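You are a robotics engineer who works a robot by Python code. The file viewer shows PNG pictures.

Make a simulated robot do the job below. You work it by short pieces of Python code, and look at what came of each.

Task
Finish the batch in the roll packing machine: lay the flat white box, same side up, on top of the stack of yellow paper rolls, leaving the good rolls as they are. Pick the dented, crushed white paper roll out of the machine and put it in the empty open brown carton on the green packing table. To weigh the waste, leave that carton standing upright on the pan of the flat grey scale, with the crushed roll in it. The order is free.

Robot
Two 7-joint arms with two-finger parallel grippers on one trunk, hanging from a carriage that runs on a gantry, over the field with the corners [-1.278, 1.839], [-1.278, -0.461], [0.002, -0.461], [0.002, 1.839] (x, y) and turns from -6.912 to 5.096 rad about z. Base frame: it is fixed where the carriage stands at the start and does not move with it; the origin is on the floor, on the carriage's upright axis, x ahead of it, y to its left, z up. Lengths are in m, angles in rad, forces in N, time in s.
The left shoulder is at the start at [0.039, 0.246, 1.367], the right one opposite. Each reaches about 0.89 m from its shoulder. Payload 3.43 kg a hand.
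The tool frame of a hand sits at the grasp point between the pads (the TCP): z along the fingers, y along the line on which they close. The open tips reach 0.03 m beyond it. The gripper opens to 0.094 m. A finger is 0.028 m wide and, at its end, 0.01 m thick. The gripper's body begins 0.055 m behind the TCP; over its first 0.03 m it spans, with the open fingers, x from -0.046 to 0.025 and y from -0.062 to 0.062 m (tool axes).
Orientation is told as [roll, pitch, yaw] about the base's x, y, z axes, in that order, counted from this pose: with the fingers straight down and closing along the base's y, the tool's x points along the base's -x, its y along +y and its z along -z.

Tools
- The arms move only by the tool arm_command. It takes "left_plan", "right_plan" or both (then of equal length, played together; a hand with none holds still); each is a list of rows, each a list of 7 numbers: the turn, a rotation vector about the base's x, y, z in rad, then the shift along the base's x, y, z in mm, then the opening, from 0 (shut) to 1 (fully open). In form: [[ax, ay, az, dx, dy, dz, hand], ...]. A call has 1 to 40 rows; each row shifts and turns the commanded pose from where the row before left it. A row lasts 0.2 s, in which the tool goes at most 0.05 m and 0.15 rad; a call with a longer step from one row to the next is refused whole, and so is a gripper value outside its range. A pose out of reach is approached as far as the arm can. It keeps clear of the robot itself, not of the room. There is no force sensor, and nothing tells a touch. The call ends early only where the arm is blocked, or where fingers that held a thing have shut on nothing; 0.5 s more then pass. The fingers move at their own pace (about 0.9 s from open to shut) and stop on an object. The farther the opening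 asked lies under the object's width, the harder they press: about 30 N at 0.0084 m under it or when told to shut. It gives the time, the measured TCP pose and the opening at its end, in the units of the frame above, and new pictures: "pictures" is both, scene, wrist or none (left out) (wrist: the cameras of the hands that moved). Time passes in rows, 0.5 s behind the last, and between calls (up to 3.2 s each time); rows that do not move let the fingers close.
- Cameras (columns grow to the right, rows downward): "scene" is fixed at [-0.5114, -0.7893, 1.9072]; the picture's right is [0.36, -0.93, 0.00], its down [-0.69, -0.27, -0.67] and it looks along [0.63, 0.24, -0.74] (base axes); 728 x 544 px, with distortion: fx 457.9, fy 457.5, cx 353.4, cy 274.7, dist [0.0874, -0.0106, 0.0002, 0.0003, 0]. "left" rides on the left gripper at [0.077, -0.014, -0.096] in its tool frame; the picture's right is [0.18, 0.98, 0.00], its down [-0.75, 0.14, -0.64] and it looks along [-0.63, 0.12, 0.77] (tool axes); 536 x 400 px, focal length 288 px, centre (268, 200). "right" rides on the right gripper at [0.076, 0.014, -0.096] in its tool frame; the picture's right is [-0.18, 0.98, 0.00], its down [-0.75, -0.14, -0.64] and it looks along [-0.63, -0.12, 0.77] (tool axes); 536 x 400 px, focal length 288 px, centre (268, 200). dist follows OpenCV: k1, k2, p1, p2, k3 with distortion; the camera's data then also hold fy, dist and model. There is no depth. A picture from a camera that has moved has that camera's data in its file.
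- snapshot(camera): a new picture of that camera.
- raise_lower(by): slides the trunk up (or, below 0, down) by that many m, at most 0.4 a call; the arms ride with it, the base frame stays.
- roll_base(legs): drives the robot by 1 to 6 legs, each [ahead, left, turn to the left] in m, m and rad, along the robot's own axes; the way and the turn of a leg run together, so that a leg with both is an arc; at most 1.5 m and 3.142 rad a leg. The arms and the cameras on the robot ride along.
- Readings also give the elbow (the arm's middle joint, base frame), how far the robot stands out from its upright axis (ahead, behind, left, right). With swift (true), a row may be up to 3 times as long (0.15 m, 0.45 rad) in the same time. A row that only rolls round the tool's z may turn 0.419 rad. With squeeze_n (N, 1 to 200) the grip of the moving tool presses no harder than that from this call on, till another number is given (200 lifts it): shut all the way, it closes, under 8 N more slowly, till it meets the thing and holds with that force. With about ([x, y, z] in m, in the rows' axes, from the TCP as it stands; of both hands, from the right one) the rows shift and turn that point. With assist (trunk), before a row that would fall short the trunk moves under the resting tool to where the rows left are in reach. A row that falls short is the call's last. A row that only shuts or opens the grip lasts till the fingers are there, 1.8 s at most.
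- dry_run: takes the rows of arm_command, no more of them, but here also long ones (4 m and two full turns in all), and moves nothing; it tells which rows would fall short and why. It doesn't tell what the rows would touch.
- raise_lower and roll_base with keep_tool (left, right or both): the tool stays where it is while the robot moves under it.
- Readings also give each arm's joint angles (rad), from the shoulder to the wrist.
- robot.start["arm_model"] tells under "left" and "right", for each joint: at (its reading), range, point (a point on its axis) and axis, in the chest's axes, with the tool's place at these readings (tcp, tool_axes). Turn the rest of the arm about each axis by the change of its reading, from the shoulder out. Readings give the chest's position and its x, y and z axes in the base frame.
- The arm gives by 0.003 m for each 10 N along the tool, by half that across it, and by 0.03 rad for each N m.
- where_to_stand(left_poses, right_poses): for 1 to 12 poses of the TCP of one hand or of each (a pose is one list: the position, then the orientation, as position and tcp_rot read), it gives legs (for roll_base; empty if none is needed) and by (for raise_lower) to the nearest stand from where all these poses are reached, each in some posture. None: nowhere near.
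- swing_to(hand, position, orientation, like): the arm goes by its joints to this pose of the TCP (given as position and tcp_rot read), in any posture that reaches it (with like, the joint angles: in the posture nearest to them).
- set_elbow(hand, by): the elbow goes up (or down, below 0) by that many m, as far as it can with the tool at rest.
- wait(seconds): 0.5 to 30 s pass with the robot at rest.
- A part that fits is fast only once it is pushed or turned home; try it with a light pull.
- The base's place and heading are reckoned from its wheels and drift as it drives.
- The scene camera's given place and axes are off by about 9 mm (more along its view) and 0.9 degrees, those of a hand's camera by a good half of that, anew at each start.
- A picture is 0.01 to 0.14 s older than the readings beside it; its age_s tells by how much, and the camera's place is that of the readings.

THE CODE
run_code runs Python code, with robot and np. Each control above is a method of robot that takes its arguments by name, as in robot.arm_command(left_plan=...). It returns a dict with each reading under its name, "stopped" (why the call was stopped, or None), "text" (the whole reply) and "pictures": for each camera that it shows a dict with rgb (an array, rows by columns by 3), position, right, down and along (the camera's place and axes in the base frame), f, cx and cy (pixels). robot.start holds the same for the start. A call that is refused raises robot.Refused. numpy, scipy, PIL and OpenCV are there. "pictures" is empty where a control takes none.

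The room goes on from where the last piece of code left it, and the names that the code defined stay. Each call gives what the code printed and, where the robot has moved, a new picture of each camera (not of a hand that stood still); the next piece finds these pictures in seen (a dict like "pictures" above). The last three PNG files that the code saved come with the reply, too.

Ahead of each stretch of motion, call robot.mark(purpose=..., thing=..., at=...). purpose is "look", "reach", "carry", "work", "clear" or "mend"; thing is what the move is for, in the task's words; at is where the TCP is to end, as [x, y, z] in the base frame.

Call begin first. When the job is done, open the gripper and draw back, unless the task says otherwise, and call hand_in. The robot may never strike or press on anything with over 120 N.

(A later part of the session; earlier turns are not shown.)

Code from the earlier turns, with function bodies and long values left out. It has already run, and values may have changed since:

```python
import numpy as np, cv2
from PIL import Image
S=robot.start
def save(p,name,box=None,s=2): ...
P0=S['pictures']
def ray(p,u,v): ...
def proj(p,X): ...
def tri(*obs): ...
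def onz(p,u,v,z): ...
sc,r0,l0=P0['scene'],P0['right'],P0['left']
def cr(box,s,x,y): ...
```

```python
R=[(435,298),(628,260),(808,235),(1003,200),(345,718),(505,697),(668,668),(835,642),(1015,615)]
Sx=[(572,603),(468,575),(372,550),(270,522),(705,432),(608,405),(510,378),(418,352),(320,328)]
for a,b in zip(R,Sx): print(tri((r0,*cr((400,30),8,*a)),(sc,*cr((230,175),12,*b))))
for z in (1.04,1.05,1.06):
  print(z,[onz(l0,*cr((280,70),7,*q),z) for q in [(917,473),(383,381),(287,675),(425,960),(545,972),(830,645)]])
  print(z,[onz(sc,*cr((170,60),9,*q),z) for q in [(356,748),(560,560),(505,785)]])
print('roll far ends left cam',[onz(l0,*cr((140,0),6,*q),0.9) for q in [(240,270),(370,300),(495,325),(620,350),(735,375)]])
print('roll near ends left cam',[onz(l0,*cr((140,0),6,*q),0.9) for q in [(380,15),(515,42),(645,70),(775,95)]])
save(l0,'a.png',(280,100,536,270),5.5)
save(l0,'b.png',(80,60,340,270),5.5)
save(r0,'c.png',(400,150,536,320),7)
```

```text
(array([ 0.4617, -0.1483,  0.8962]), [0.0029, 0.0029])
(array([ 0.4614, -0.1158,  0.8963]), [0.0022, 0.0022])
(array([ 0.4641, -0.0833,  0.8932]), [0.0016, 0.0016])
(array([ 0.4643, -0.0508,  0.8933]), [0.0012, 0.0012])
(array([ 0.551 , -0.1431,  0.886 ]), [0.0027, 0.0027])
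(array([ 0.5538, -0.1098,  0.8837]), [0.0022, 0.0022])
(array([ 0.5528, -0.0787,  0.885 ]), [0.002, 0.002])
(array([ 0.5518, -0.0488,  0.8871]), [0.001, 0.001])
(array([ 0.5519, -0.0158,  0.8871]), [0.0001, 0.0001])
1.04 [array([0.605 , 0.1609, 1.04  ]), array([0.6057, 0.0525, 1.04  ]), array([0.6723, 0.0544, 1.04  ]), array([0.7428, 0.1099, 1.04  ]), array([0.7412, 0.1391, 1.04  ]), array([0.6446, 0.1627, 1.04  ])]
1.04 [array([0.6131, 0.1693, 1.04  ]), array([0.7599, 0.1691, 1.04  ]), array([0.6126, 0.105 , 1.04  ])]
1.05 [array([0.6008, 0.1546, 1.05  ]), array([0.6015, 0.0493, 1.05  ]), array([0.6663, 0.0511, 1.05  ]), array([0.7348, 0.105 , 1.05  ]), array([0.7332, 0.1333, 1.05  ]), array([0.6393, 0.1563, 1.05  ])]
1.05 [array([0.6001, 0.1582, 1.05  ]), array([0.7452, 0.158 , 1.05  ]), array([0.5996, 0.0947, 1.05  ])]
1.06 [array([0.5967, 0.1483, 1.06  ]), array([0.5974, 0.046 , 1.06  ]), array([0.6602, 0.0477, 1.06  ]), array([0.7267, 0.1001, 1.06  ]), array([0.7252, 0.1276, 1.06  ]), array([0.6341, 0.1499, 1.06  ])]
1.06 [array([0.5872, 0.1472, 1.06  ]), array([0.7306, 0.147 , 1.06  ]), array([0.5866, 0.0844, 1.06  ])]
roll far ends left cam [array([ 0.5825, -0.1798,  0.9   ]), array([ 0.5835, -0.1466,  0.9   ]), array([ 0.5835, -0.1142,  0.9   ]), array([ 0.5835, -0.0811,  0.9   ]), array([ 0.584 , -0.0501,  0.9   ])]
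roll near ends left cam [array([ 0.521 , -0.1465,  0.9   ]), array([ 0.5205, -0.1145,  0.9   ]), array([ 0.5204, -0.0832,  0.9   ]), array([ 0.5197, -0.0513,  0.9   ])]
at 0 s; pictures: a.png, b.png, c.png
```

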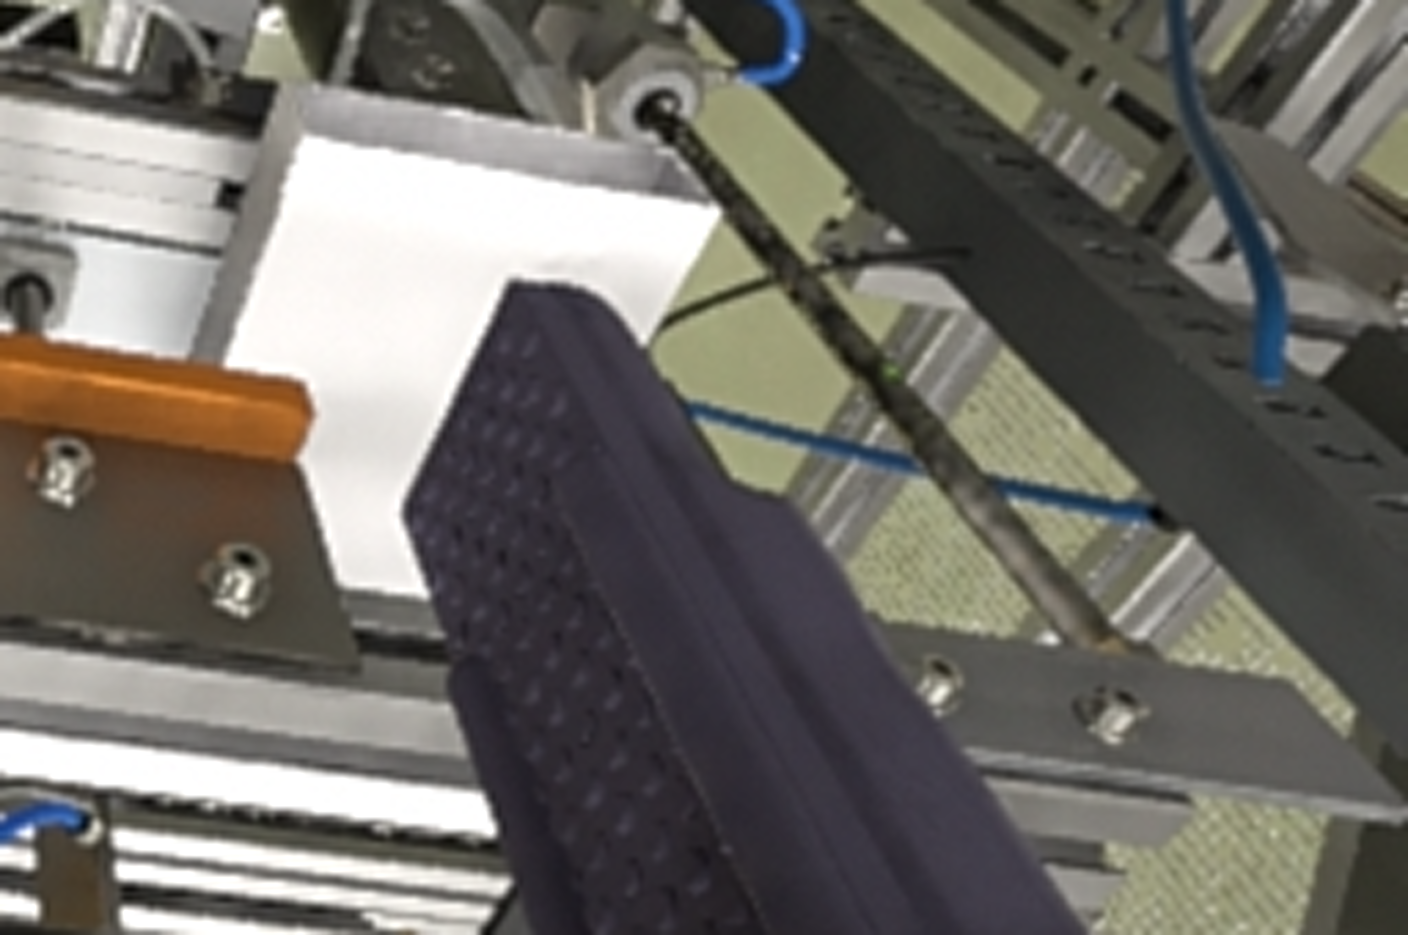

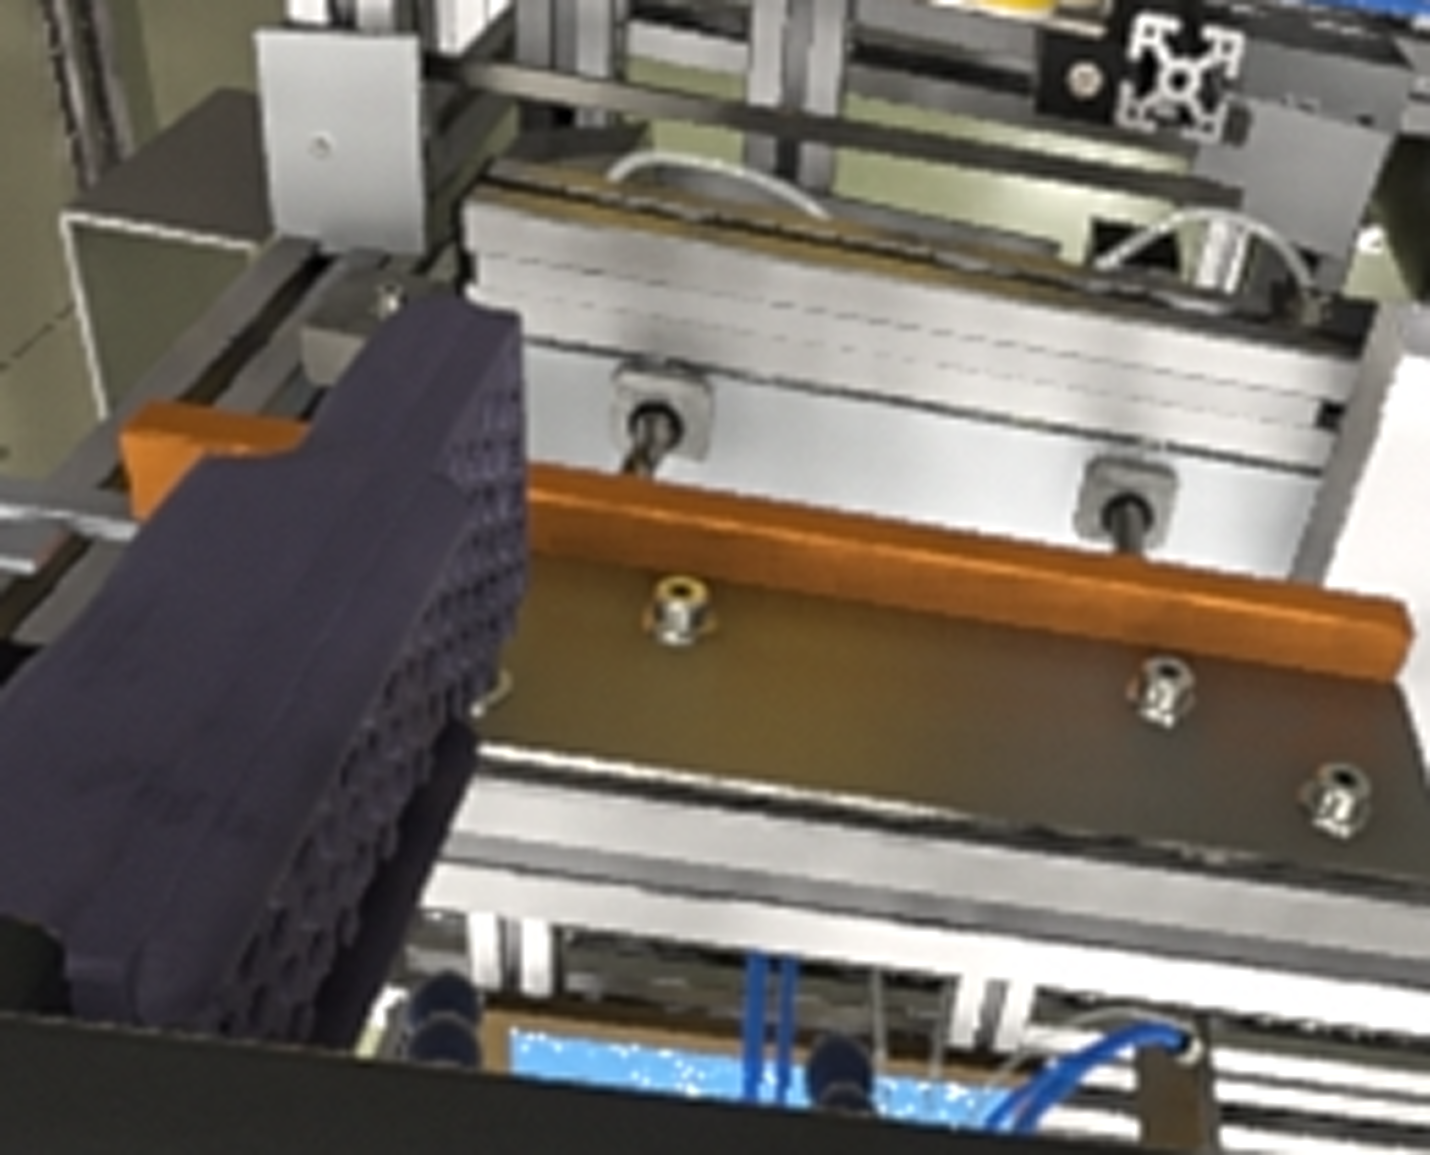

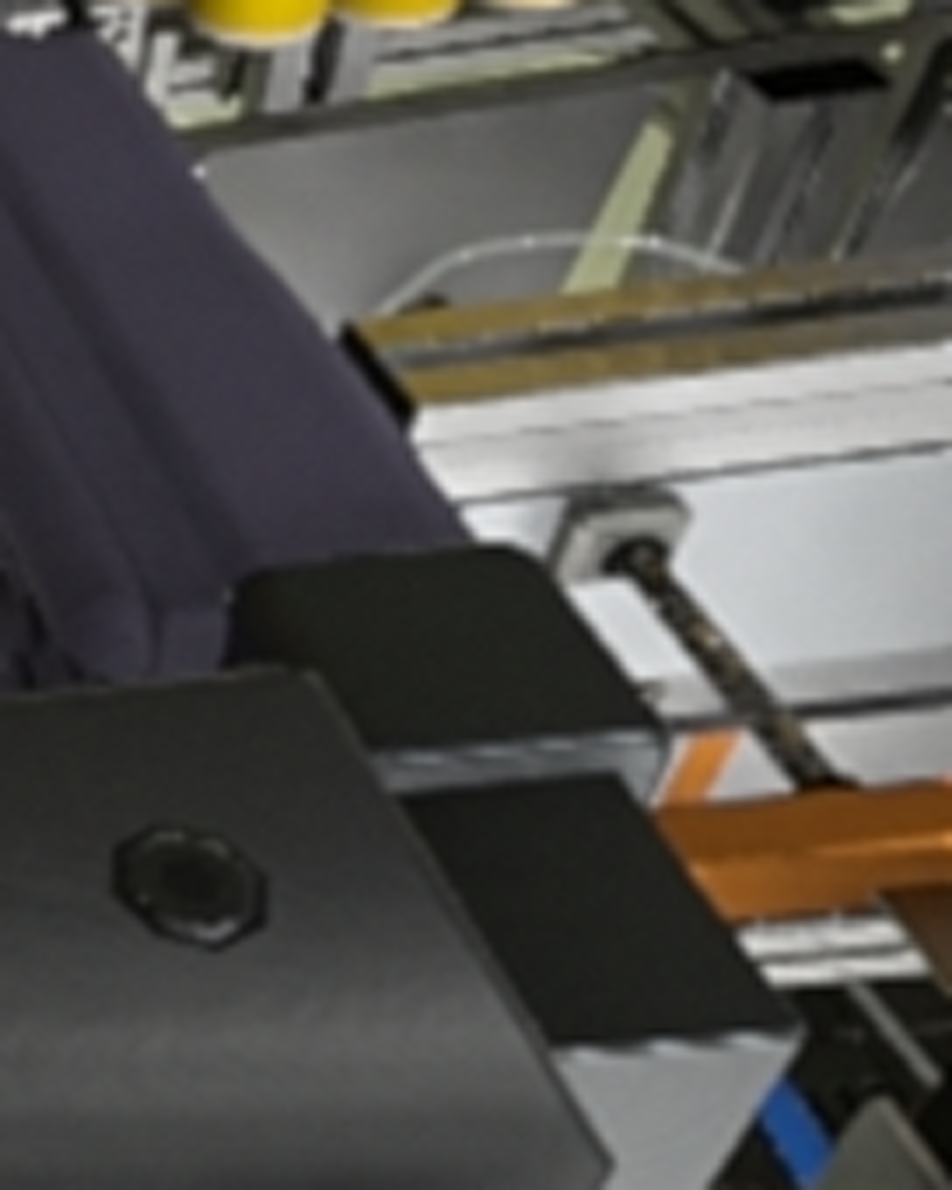

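```python
def tile(items,name,cols=2):
    # items: (pic,box,scale); draws pixel ticks
    ims=[]
    for p,box,s in items:
        im=p['rgb'] if isinstance(p,dict) else p
        im=np.ascontiguousarray(im[box[1]:box[3],box[0]:box[2]])
        im=(255*(im/255.)**0.7).astype(np.uint8)
        im=cv2.resize(im,None,fx=s,fy=s,interpolation=cv2.INTER_CUBIC)
        st=10 if s>=5 else 20
        for u in range(-(-box[0]//st)*st,box[2],st):
            x=int((u-box[0]+.5)*s); cv2.line(im,(x,0),(x,8),(255,0,0),1); cv2.putText(im,str(u),(x-14,22),0,0.45,(255,40,40),1)
            for v in range(-(-box[1]//st)*st,box[3],st):
                y=int((v-box[1]+.5)*s); cv2.circle(im,(x,y),1,(255,0,0),-1)
        for v in range(-(-box[1]//st)*st,box[3],st):
            y=int((v-box[1]+.5)*s); cv2.line(im,(0,y),(8,y),(255,0,0),1); cv2.putText(im,str(v),(10,y+5),0,0.45,(255,40,40),1)
        ims.append(im)
    H=max(i.shape[0] for i in ims);W=max(i.shape[1] for i in ims)
    rows=-(-len(ims)//cols)
    out=np.zeros((rows*H,min(cols,len(ims))*W,3),np.uint8)
    for k,i in enumerate(ims): out[(k//cols)*H:(k//cols)*H+i.shape[0],(k%cols)*W:(k%cols)*W+i.shape[1]]=i
    Image.fromarray(out).save(name)
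tile([(l0,(110,105,190,195),7),(l0,(350,140,430,230),7),(r0,(130,150,210,240),7),(r0,(350,115,430,205),7)],'a.png')
tile([(sc,(200,65,270,120),9),(sc,(300,135,370,195),9)],'b.png')
tile([(l0,(60,235,220,315),4),(l0,(370,275,530,355),4),(r0,(70,265,230,345),4),(r0,(320,235,480,315),4)],'c.png')
```

```text
at 0 s; pictures: a.png, b.png, c.png
```

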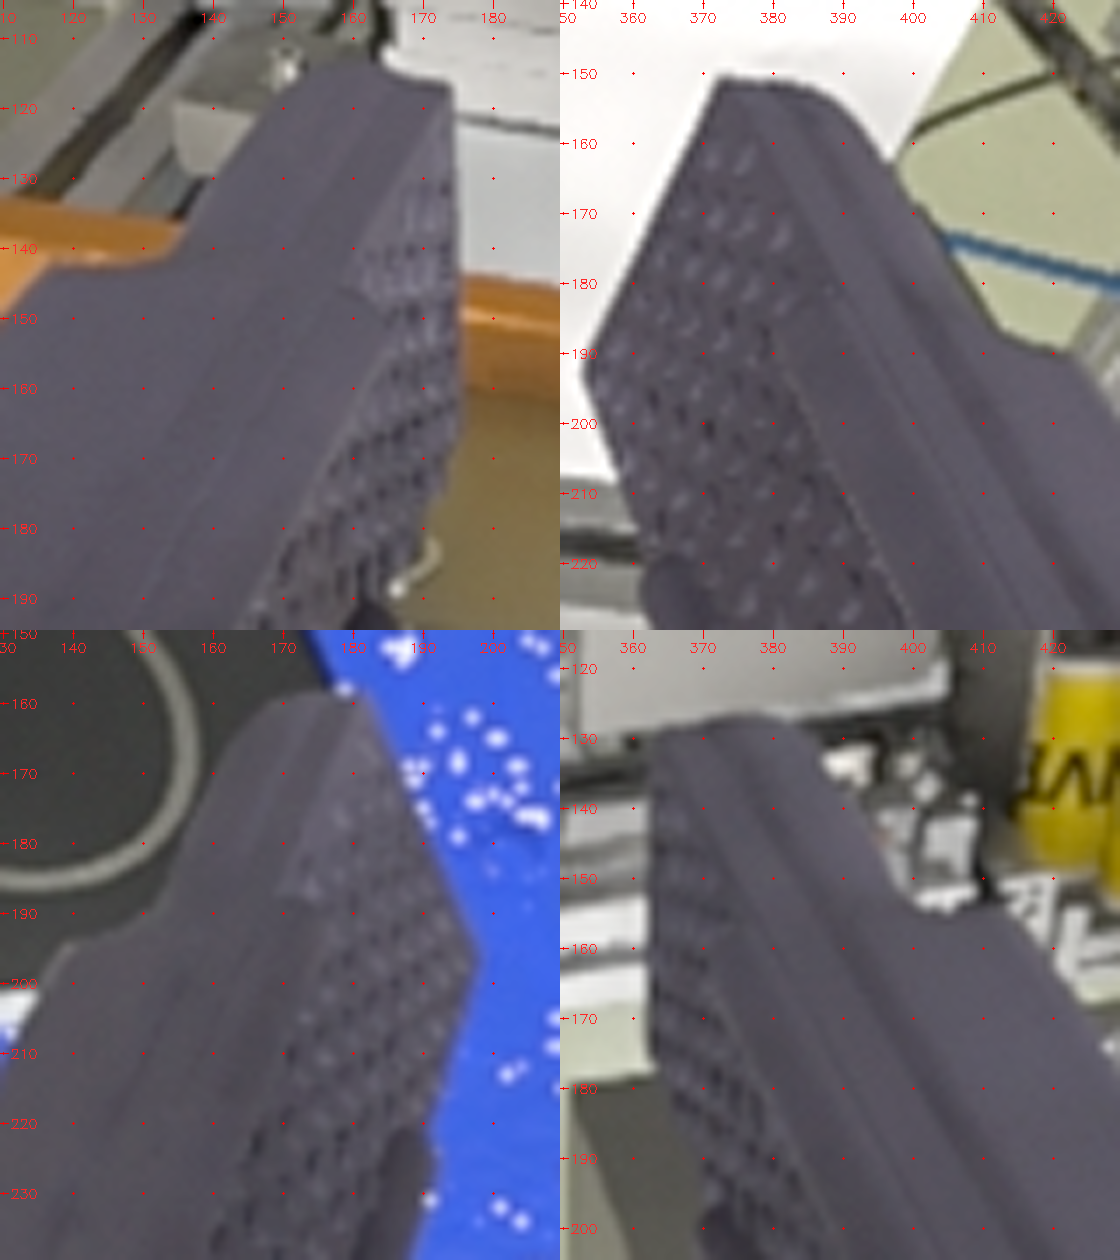

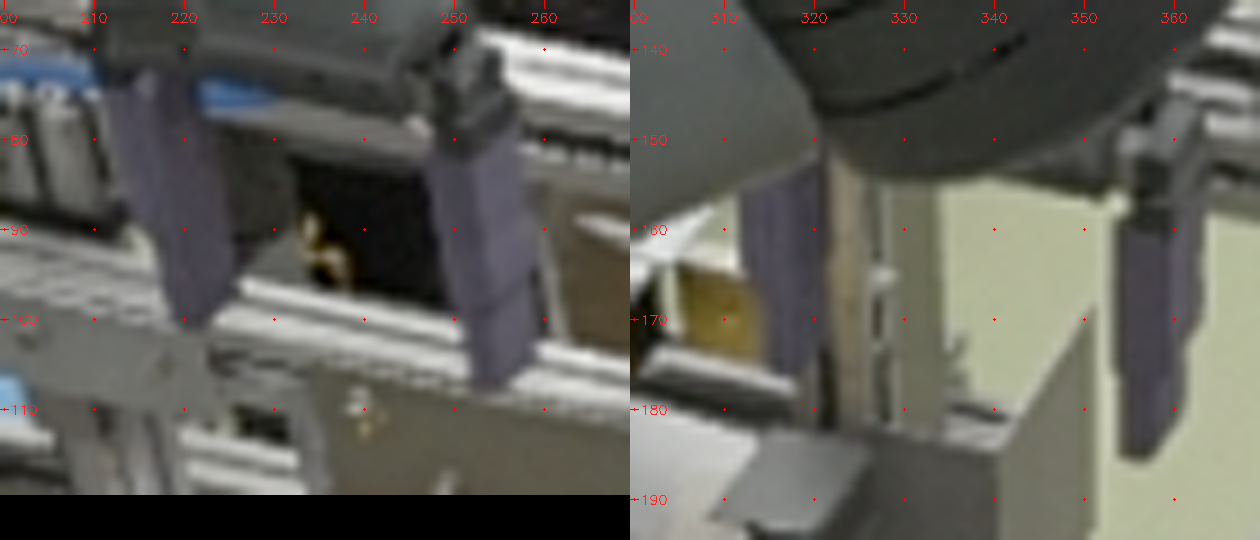

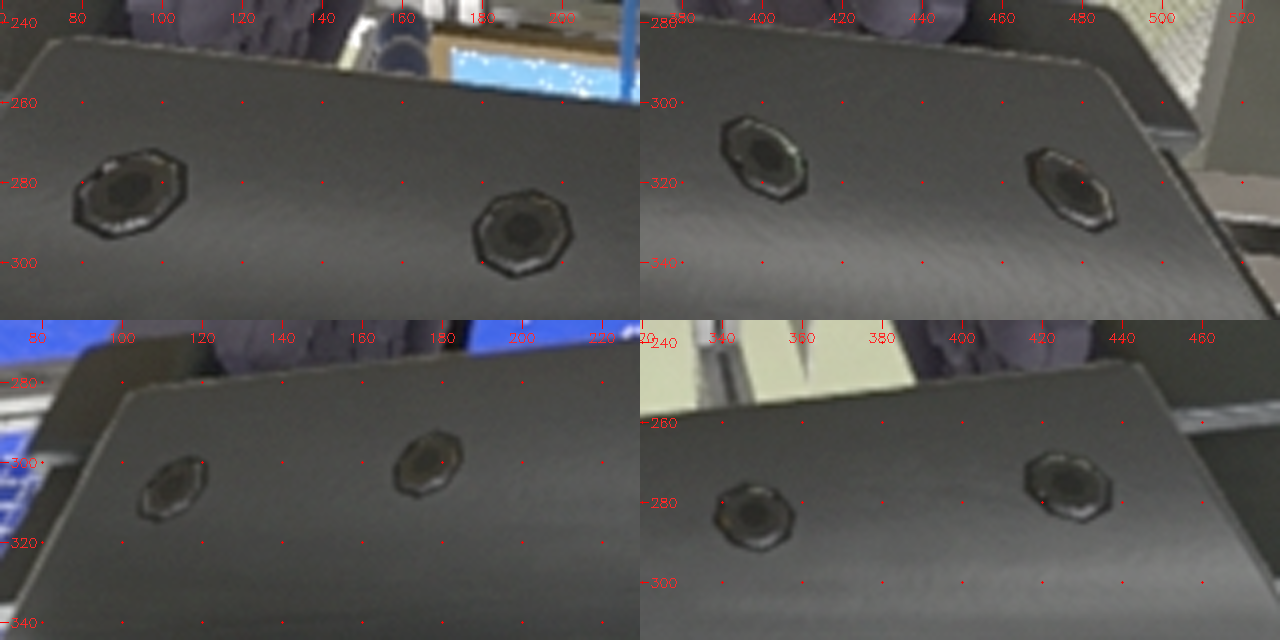

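```python
tile([(l0,(30,0,180,140),5),(r0,(300,110,450,260),5),(sc,(290,160,365,240),10),(sc,(410,230,520,320),7)],'a.png')
tile([(r0,(35,90,175,220),5),(r0,(200,0,340,130),5),(sc,(340,270,410,340),10),(sc,(410,140,520,225),6)],'b.png')
```

```text
at 0 s; pictures: a.png, b.png
```

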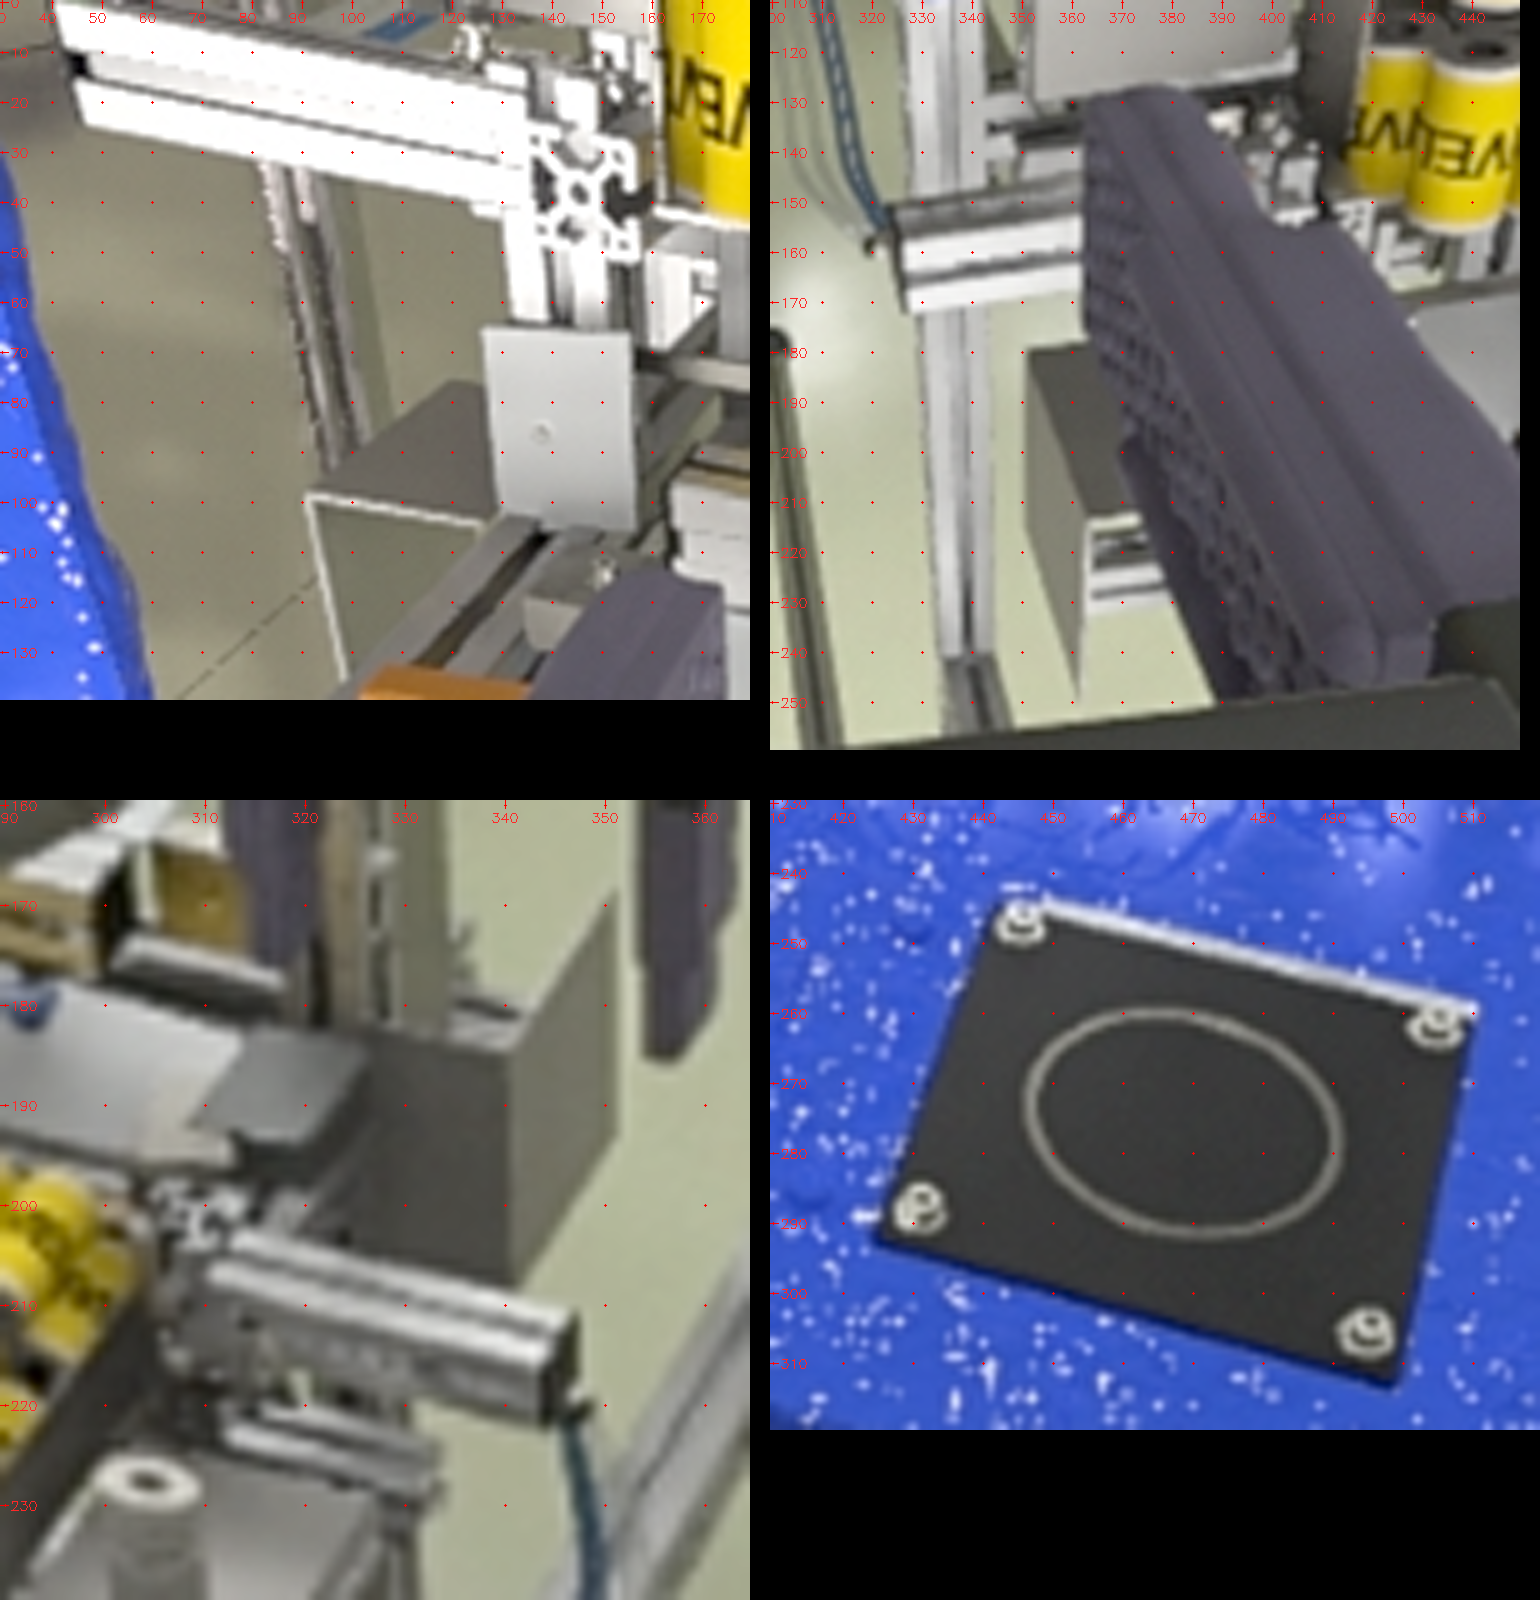

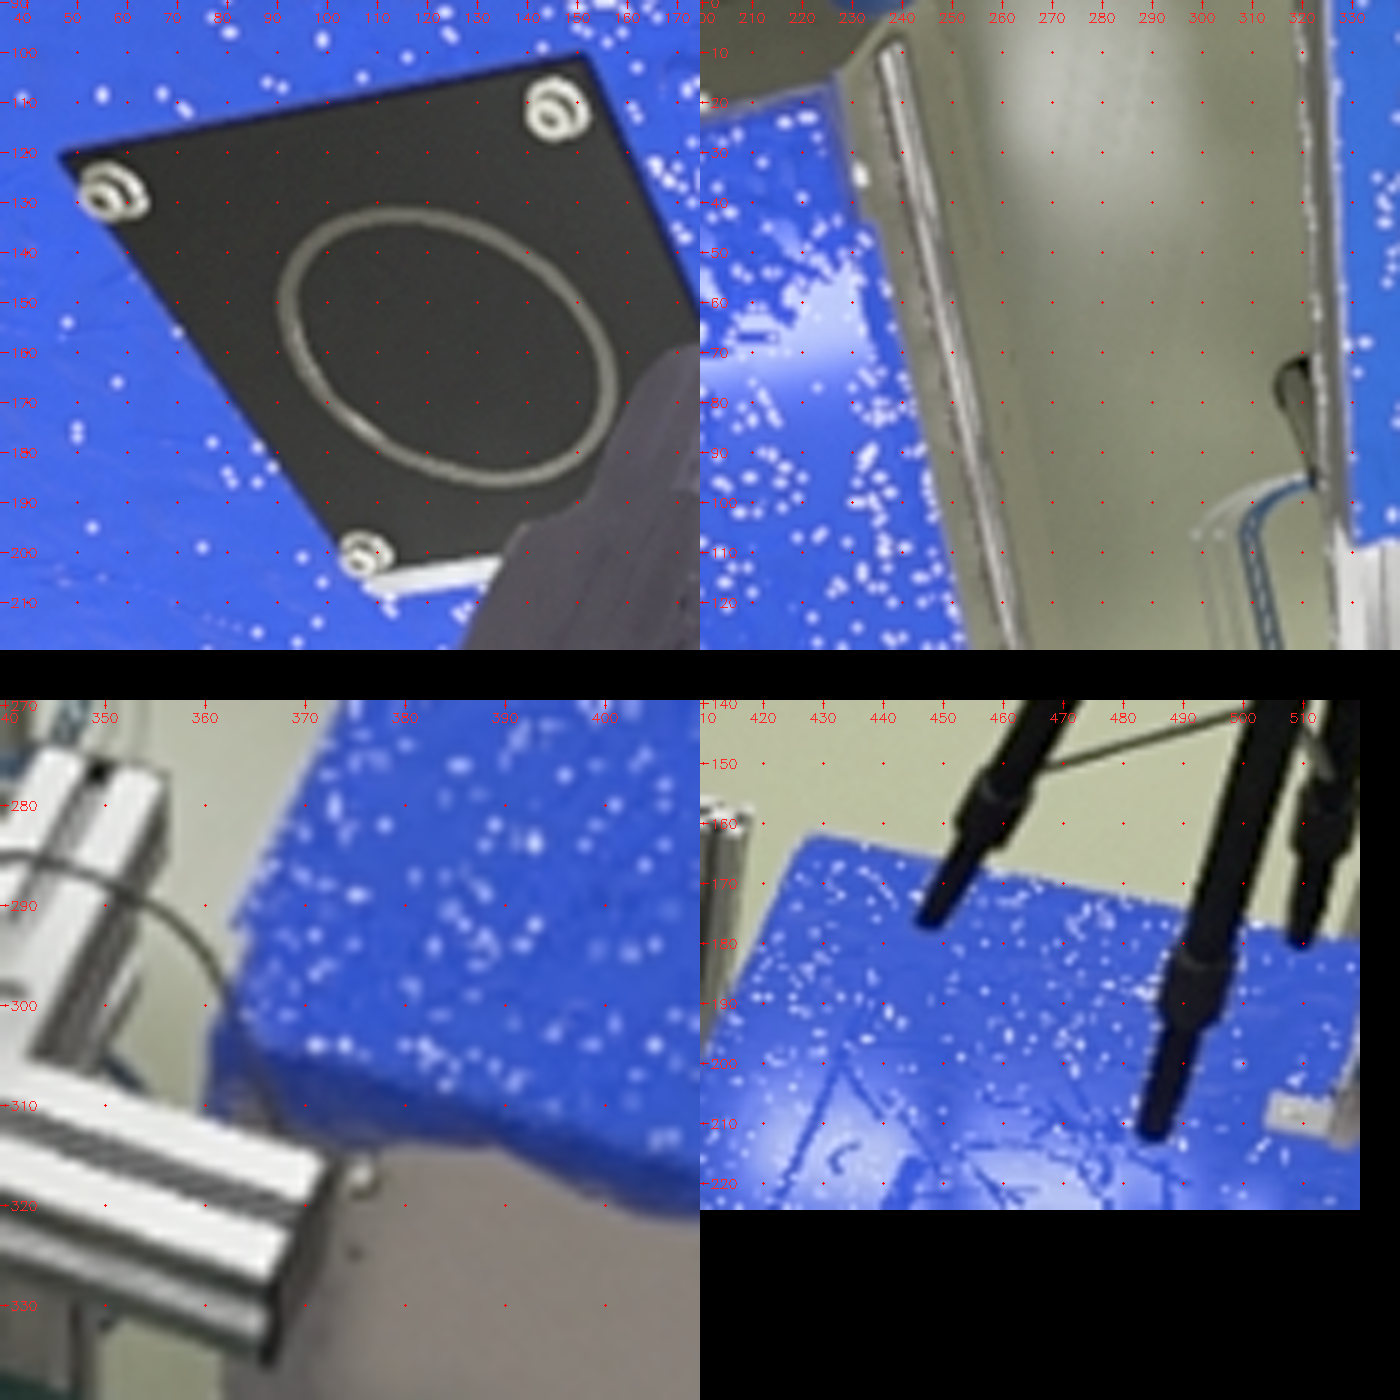

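```python
from scipy.spatial.transform import Rotation as Rot
from scipy.optimize import least_squares
R_DOWN=np.diag([-1.,1,-1])
def Rof(rpy): return Rot.from_euler('xyz',rpy).as_matrix()@R_DOWN
def rpyof(Rm): return Rot.from_matrix(Rm@R_DOWN.T).as_euler('xyz')
sc['cam']='scene'; r0['cam']='right'; l0['cam']='left'
CAL={k:np.zeros(6) for k in ('scene','left','right')}
def fix(p,cal=None):
    c=(cal or CAL)[p['cam']]
    M=np.stack([p['right'],p['down'],p['along']],1)
    M2=M@Rot.from_rotvec(c[:3]).as_matrix()
    q=dict(p); q['position']=np.array(p['position'])+M@c[3:]; q['right'],q['down'],q['along']=M2.T
    if p['cam']!='scene': q['cx']=p['cx']-.5; q['cy']=p['cy']-.5
    return q
def pose(s,h): return np.array(s[h+'_position']),Rof(s[h+'_tcp_rot'])
W={
'rolltop':[(sc,304.4,227.7),(r0,*cr((340,20),9,455,688))],
'pscrew':[(sc,*cr((260,200),10,456,541)),(r0,*cr((340,20),9,222,288))],
'pcorner':[(sc,*cr((260,200),10,250,510)),(r0,*cr((340,20),9,660,105))],
'boxNL':[(sc,*cr((170,60),9,356,748)),(l0,*cr((280,70),7,917,473))],
'bolt1':[(sc,*cr((170,60),9,630,450)),(l0,*cr((280,70),7,305,935))],
'bolt2':[(sc,*cr((170,60),9,715,535)),(l0,*cr((280,70),7,82,798))],
'bush1':[(l0,*cr((80,60),5.5,655,425)),(r0,*cr((400,150),7,635,557))],
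'barcorner':[(l0,164,96),(r0,*cr((400,150),7,415,410))],
'profend_far':[(l0,46.4,24.3),(r0,327.8,172),(sc,347,211)],
'profend_near':[(l0,41,5),(r0,326,157),(sc,343.6,216)],
'brk_top':[(l0,91,98),(r0,362.5,213.5),(sc,340.5,184.7)],
'brk_bot':[(l0,119.5,75.5),(r0,351,179.7),(sc,341,208.5)],
'brk_far':[(r0,361.5,250),(sc,351,168.5)],
'prof1':[(l0,145.5,38.3),(sc,309,201)],
'b1':[(r0,144.6,113.5),(sc,430.8,286.6)],
'b2':[(r0,54.5,129.5),(sc,495.2,304.2)],
'b3':[(r0,106,201.5),(sc,505,260.7)],
'bc1':[(r0,46,120.5),(sc,499,313)],
'bc2':[(r0,152,100.5),(sc,424,292)],
}
for i,(a,b) in enumerate(zip(R,Sx)): W['core%d'%i]=[(r0,*cr((400,30),8,*a)),(sc,*cr((230,175),12,*b))]
# gripper features: name -> (init xyz (y>0), sigma), obs (pic,hand,sign,u,v)
G={'tipA':([0.012,0.047,0.03],[0.002,0.0004,0.001],[(l0,'left',-1,174,116.5),(l0,'left',1,372.3,150.3),(r0,'right',-1,182,158.2),(r0,'right',1,362.3,129)]),
   'tipB':([-0.012,0.047,0.03],[0.002,0.0004,0.001],[(l0,'left',-1,175.7,165),(l0,'left',1,352.7,193),(r0,'right',-1,198.3,196.5),(r0,'right',1,362.3,174)]),
   's1':([0.025,0.02,-0.065],[.02,.02,.02],[(l0,'left',-1,190,292.7),(l0,'left',1,400.5,314),(r0,'right',-1,176.5,300.3),(r0,'right',1,348,283.5)]),
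   's2':([0.025,0.04,-0.065],[.02,.02,.02],[(l0,'left',-1,92,282.7),(l0,'left',1,477,321.5),(r0,'right',-1,112.7,306.5),(r0,'right',1,426.5,276)]),
   'cor':([0.025,0.045,-0.055],[.005,.02,.005],[(l0,'left',-1,72.5,244),(l0,'left',1,484,290.5),(r0,'right',-1,102,282.3),(r0,'right',1,444,245)])}
# finger tip centres seen by the scene camera: (pic,state,hand,sign,u,v)
FT=[(sc,S,'left',1,222,98.5),(sc,S,'left',-1,255.5,106),(sc,S,'right',-1,357.3,182.5)]
def bundle(verbose=True):
    names=list(W); gn=list(G)
    x0=np.concatenate([CAL['scene'],CAL['left'],CAL['right']]+[tri(*[(fix(p),u,v) for p,u,v in W[n]])[0] for n in names]+[G[n][0] for n in gn])
    def res(x,rep=False):
        cal={'scene':x[:6],'left':x[6:12],'right':x[12:18]}
        cache={}
        def F(p):
            if id(p) not in cache: cache[id(p)]=fix(p,cal)
            return cache[id(p)]
        r=[x[:3]/0.012,x[3:6]/[.007,.007,.012],x[6:9]/.007,x[9:12]/[.004,.004,.007],x[12:15]/.007,x[15:18]/[.004,.004,.007]]
        for i,n in enumerate(names):
            X=x[18+3*i:21+3*i]; e=[proj(F(p),X)[0]-[u,v] for p,u,v in W[n]]
            r+= [q/0.7 for q in e]
            if rep: print(n,X.round(4),np.round([np.linalg.norm(q) for q in e],1))
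        o=18+3*len(names)
        for i,n in enumerate(gn):
            g=x[o+3*i:o+3*i+3]; r.append((g-G[n][0])/G[n][1]); e=[]
            for p,h,sg,u,v in G[n][2]:
                t,Rm=pose(S,h); e.append(proj(F(p),t+Rm@(g*[1,sg,1]))[0]-[u,v])
            r+=[q/(2 if n=='tipB' else 0.8) for q in e]
            if rep: print(n,g.round(4),np.round([np.linalg.norm(q) for q in e],1))
        for p,s,h,sg,u,v in FT:
            t,Rm=pose(s,h); e=proj(F(p),t+Rm@[0,sg*(s[h+'_grip_width']/2+.005),0.03])[0]-[u,v]; r.append(e/1.)
            if rep: print('ft',e.round(1))
        return np.concatenate(r)
    s=least_squares(res,x0,loss='soft_l1',f_scale=2,x_scale=0.01)
    CAL['scene'],CAL['left'],CAL['right']=s.x[:6],s.x[6:12],s.x[12:18]
    if verbose: res(s.x,True)
    print({k:(np.degrees(v[:3]).round(2),(v[3:]*1000).round(1)) for k,v in CAL.items()})
bundle()
```

```text
rolltop [ 0.4712 -0.2499  0.9194] [0. 0.]
pscrew [ 0.4177 -0.2748  0.8605] [0.6 0.3]
pcorner [ 0.401  -0.2069  0.8664] [0.4 0.1]
boxNL [0.5991 0.1432 1.0602] [0.1 0. ]
bolt1 [0.6205 0.0144 1.191 ] [0.2 0.1]
bolt2 [ 0.6219 -0.0135  1.1659] [0.2 0. ]
bush1 [ 0.6564 -0.1239  1.043 ] [0.1 0.1]
barcorner [ 0.6156 -0.1713  1.0288] [0.5 0.6]
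profend_far [ 0.583  -0.3517  0.9346] [0.1 0.4 0.6]
profend_near [ 0.5596 -0.3528  0.9309] [1.7 2.7 0.8]
brk_top [ 0.6649 -0.2966  0.9653] [0.2 0.1 0.3]
brk_bot [ 0.6638 -0.2952  0.8618] [0.5 0.1 0.9]
brk_far [ 0.7706 -0.2953  0.9636] [0.3 0.4]
prof1 [ 0.5753 -0.2184  0.9397] [0.2 0.6]
b1 [ 0.4649 -0.6813  0.8179] [0.2 0.4]
b2 [ 0.4644 -0.8779  0.8178] [0.1 0.1]
b3 [ 0.6596 -0.8776  0.8179] [0.1 0.2]
bc1 [ 0.4483 -0.8952  0.8027] [0. 0.]
bc2 [ 0.4491 -0.6646  0.8006] [0.1 0.1]
core0 [ 0.4398 -0.1714  0.932 ] [0.1 0.2]
core1 [ 0.4389 -0.1411  0.9329] [0.1 0.1]
core2 [ 0.4411 -0.1108  0.9304] [0.  0.1]
core3 [ 0.4412 -0.0803  0.9302] [0.1 0.2]
core4 [ 0.519  -0.1699  0.9293] [0.1 0.2]
core5 [ 0.5204 -0.1399  0.9285] [0.  0.1]
core6 [ 0.519  -0.1115  0.93  ] [0.1 0.2]
core7 [ 0.5181 -0.0834  0.9318] [0.  0.1]
core8 [ 0.5186 -0.0519  0.9313] [0.1 0.2]
tipA [0.0128 0.047  0.0301] [0.3 0.4 0.2 0.3]
tipB [-0.0135  0.047   0.0297] [1.1 0.7 0.3 1.4]
s1 [ 0.0237  0.0212 -0.062 ] [0.1 0.3 0.2 0.2]
s2 [ 0.0237  0.0387 -0.062 ] [0.2 0.2 0.1 0.1]
cor [ 0.023   0.0464 -0.0533] [0.1 0.2 0.1 0.2]
ft [ 0.6 -0.1]
ft [ 0.1 -0.3]
ft [-0.6  0.2]
{'scene': (array([ 0.22,  0.23, -0.01]), array([ 1. , -2.1,  8. ])), 'left': (array([ 0.04, -0.12,  0.17]), array([-3.2, -0.8,  5.5])), 'right': (array([-0.06, -0.16, -0.37]), array([-2.4, -4.1, -9.7]))}
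at 0 s; pictures: none, as the robot has not moved
```

```python
def T(*obs): return tri(*[(fix(p),u,v) for p,u,v in obs])
def Z(p,u,v,z): return onz(fix(p),u,v,z)
def AX(p,u,v,ax,val):
    o,d=ray(fix(p),u,v); return (o+d*(val-o[ax])/d[ax]).round(4)
z=1.06
print([Z(l0,*cr((280,70),7,*q),z) for q in [(917,473),(383,381),(287,675),(425,960),(545,972),(830,645)]])
print([Z(sc,*cr((170,60),9,*q),z) for q in [(356,748),(560,560),(505,785)]])
print('bottom',[AX(l0,*cr((280,70),7,*q),0,0.599) for q in [(357,315),(850,400)]])
print('bar near edge',[Z(l0,u,v,1.029) for u,v in [(164,96),(326,124.5)]])
print('orange',[AX(l0,*cr((280,70),7,*q),0,0.622) for q in [(390,700),(400,740),(383,797)]])
print('plate',[AX(l0,*cr((280,70),7,*q),0,0.627) for q in [(383,797),(457,1060)]])
tile([(l0,(300,90,430,230),9)],'a.png')
tile([(sc,(130,30,270,160),9)],'b.png')
tile([(l0,(276,0,536,130),5)],'c.png')
```

```text
[array([0.5992, 0.1433, 1.06  ]), array([0.5995, 0.0423, 1.06  ]), array([0.6616, 0.0438, 1.06  ]), array([0.7275, 0.0954, 1.06  ]), array([0.7261, 0.1226, 1.06  ]), array([0.6362, 0.1448, 1.06  ])]
[array([0.5993, 0.1437, 1.06  ]), array([0.7436, 0.1438, 1.06  ]), array([0.5987, 0.0811, 1.06  ])]
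bottom [array([0.599 , 0.042 , 1.0334]), array([0.599 , 0.1409, 1.0318])]
bar near edge [array([ 0.6149, -0.1709,  1.029 ]), array([0.6152, 0.0417, 1.029 ])]
orange [array([0.622 , 0.0385, 1.1277]), array([0.622 , 0.038 , 1.1387]), array([0.622 , 0.0324, 1.1545])]
plate [array([0.627 , 0.0354, 1.1472]), array([0.627 , 0.0349, 1.2039])]
at 0 s; pictures: a.png, b.png, c.png
```

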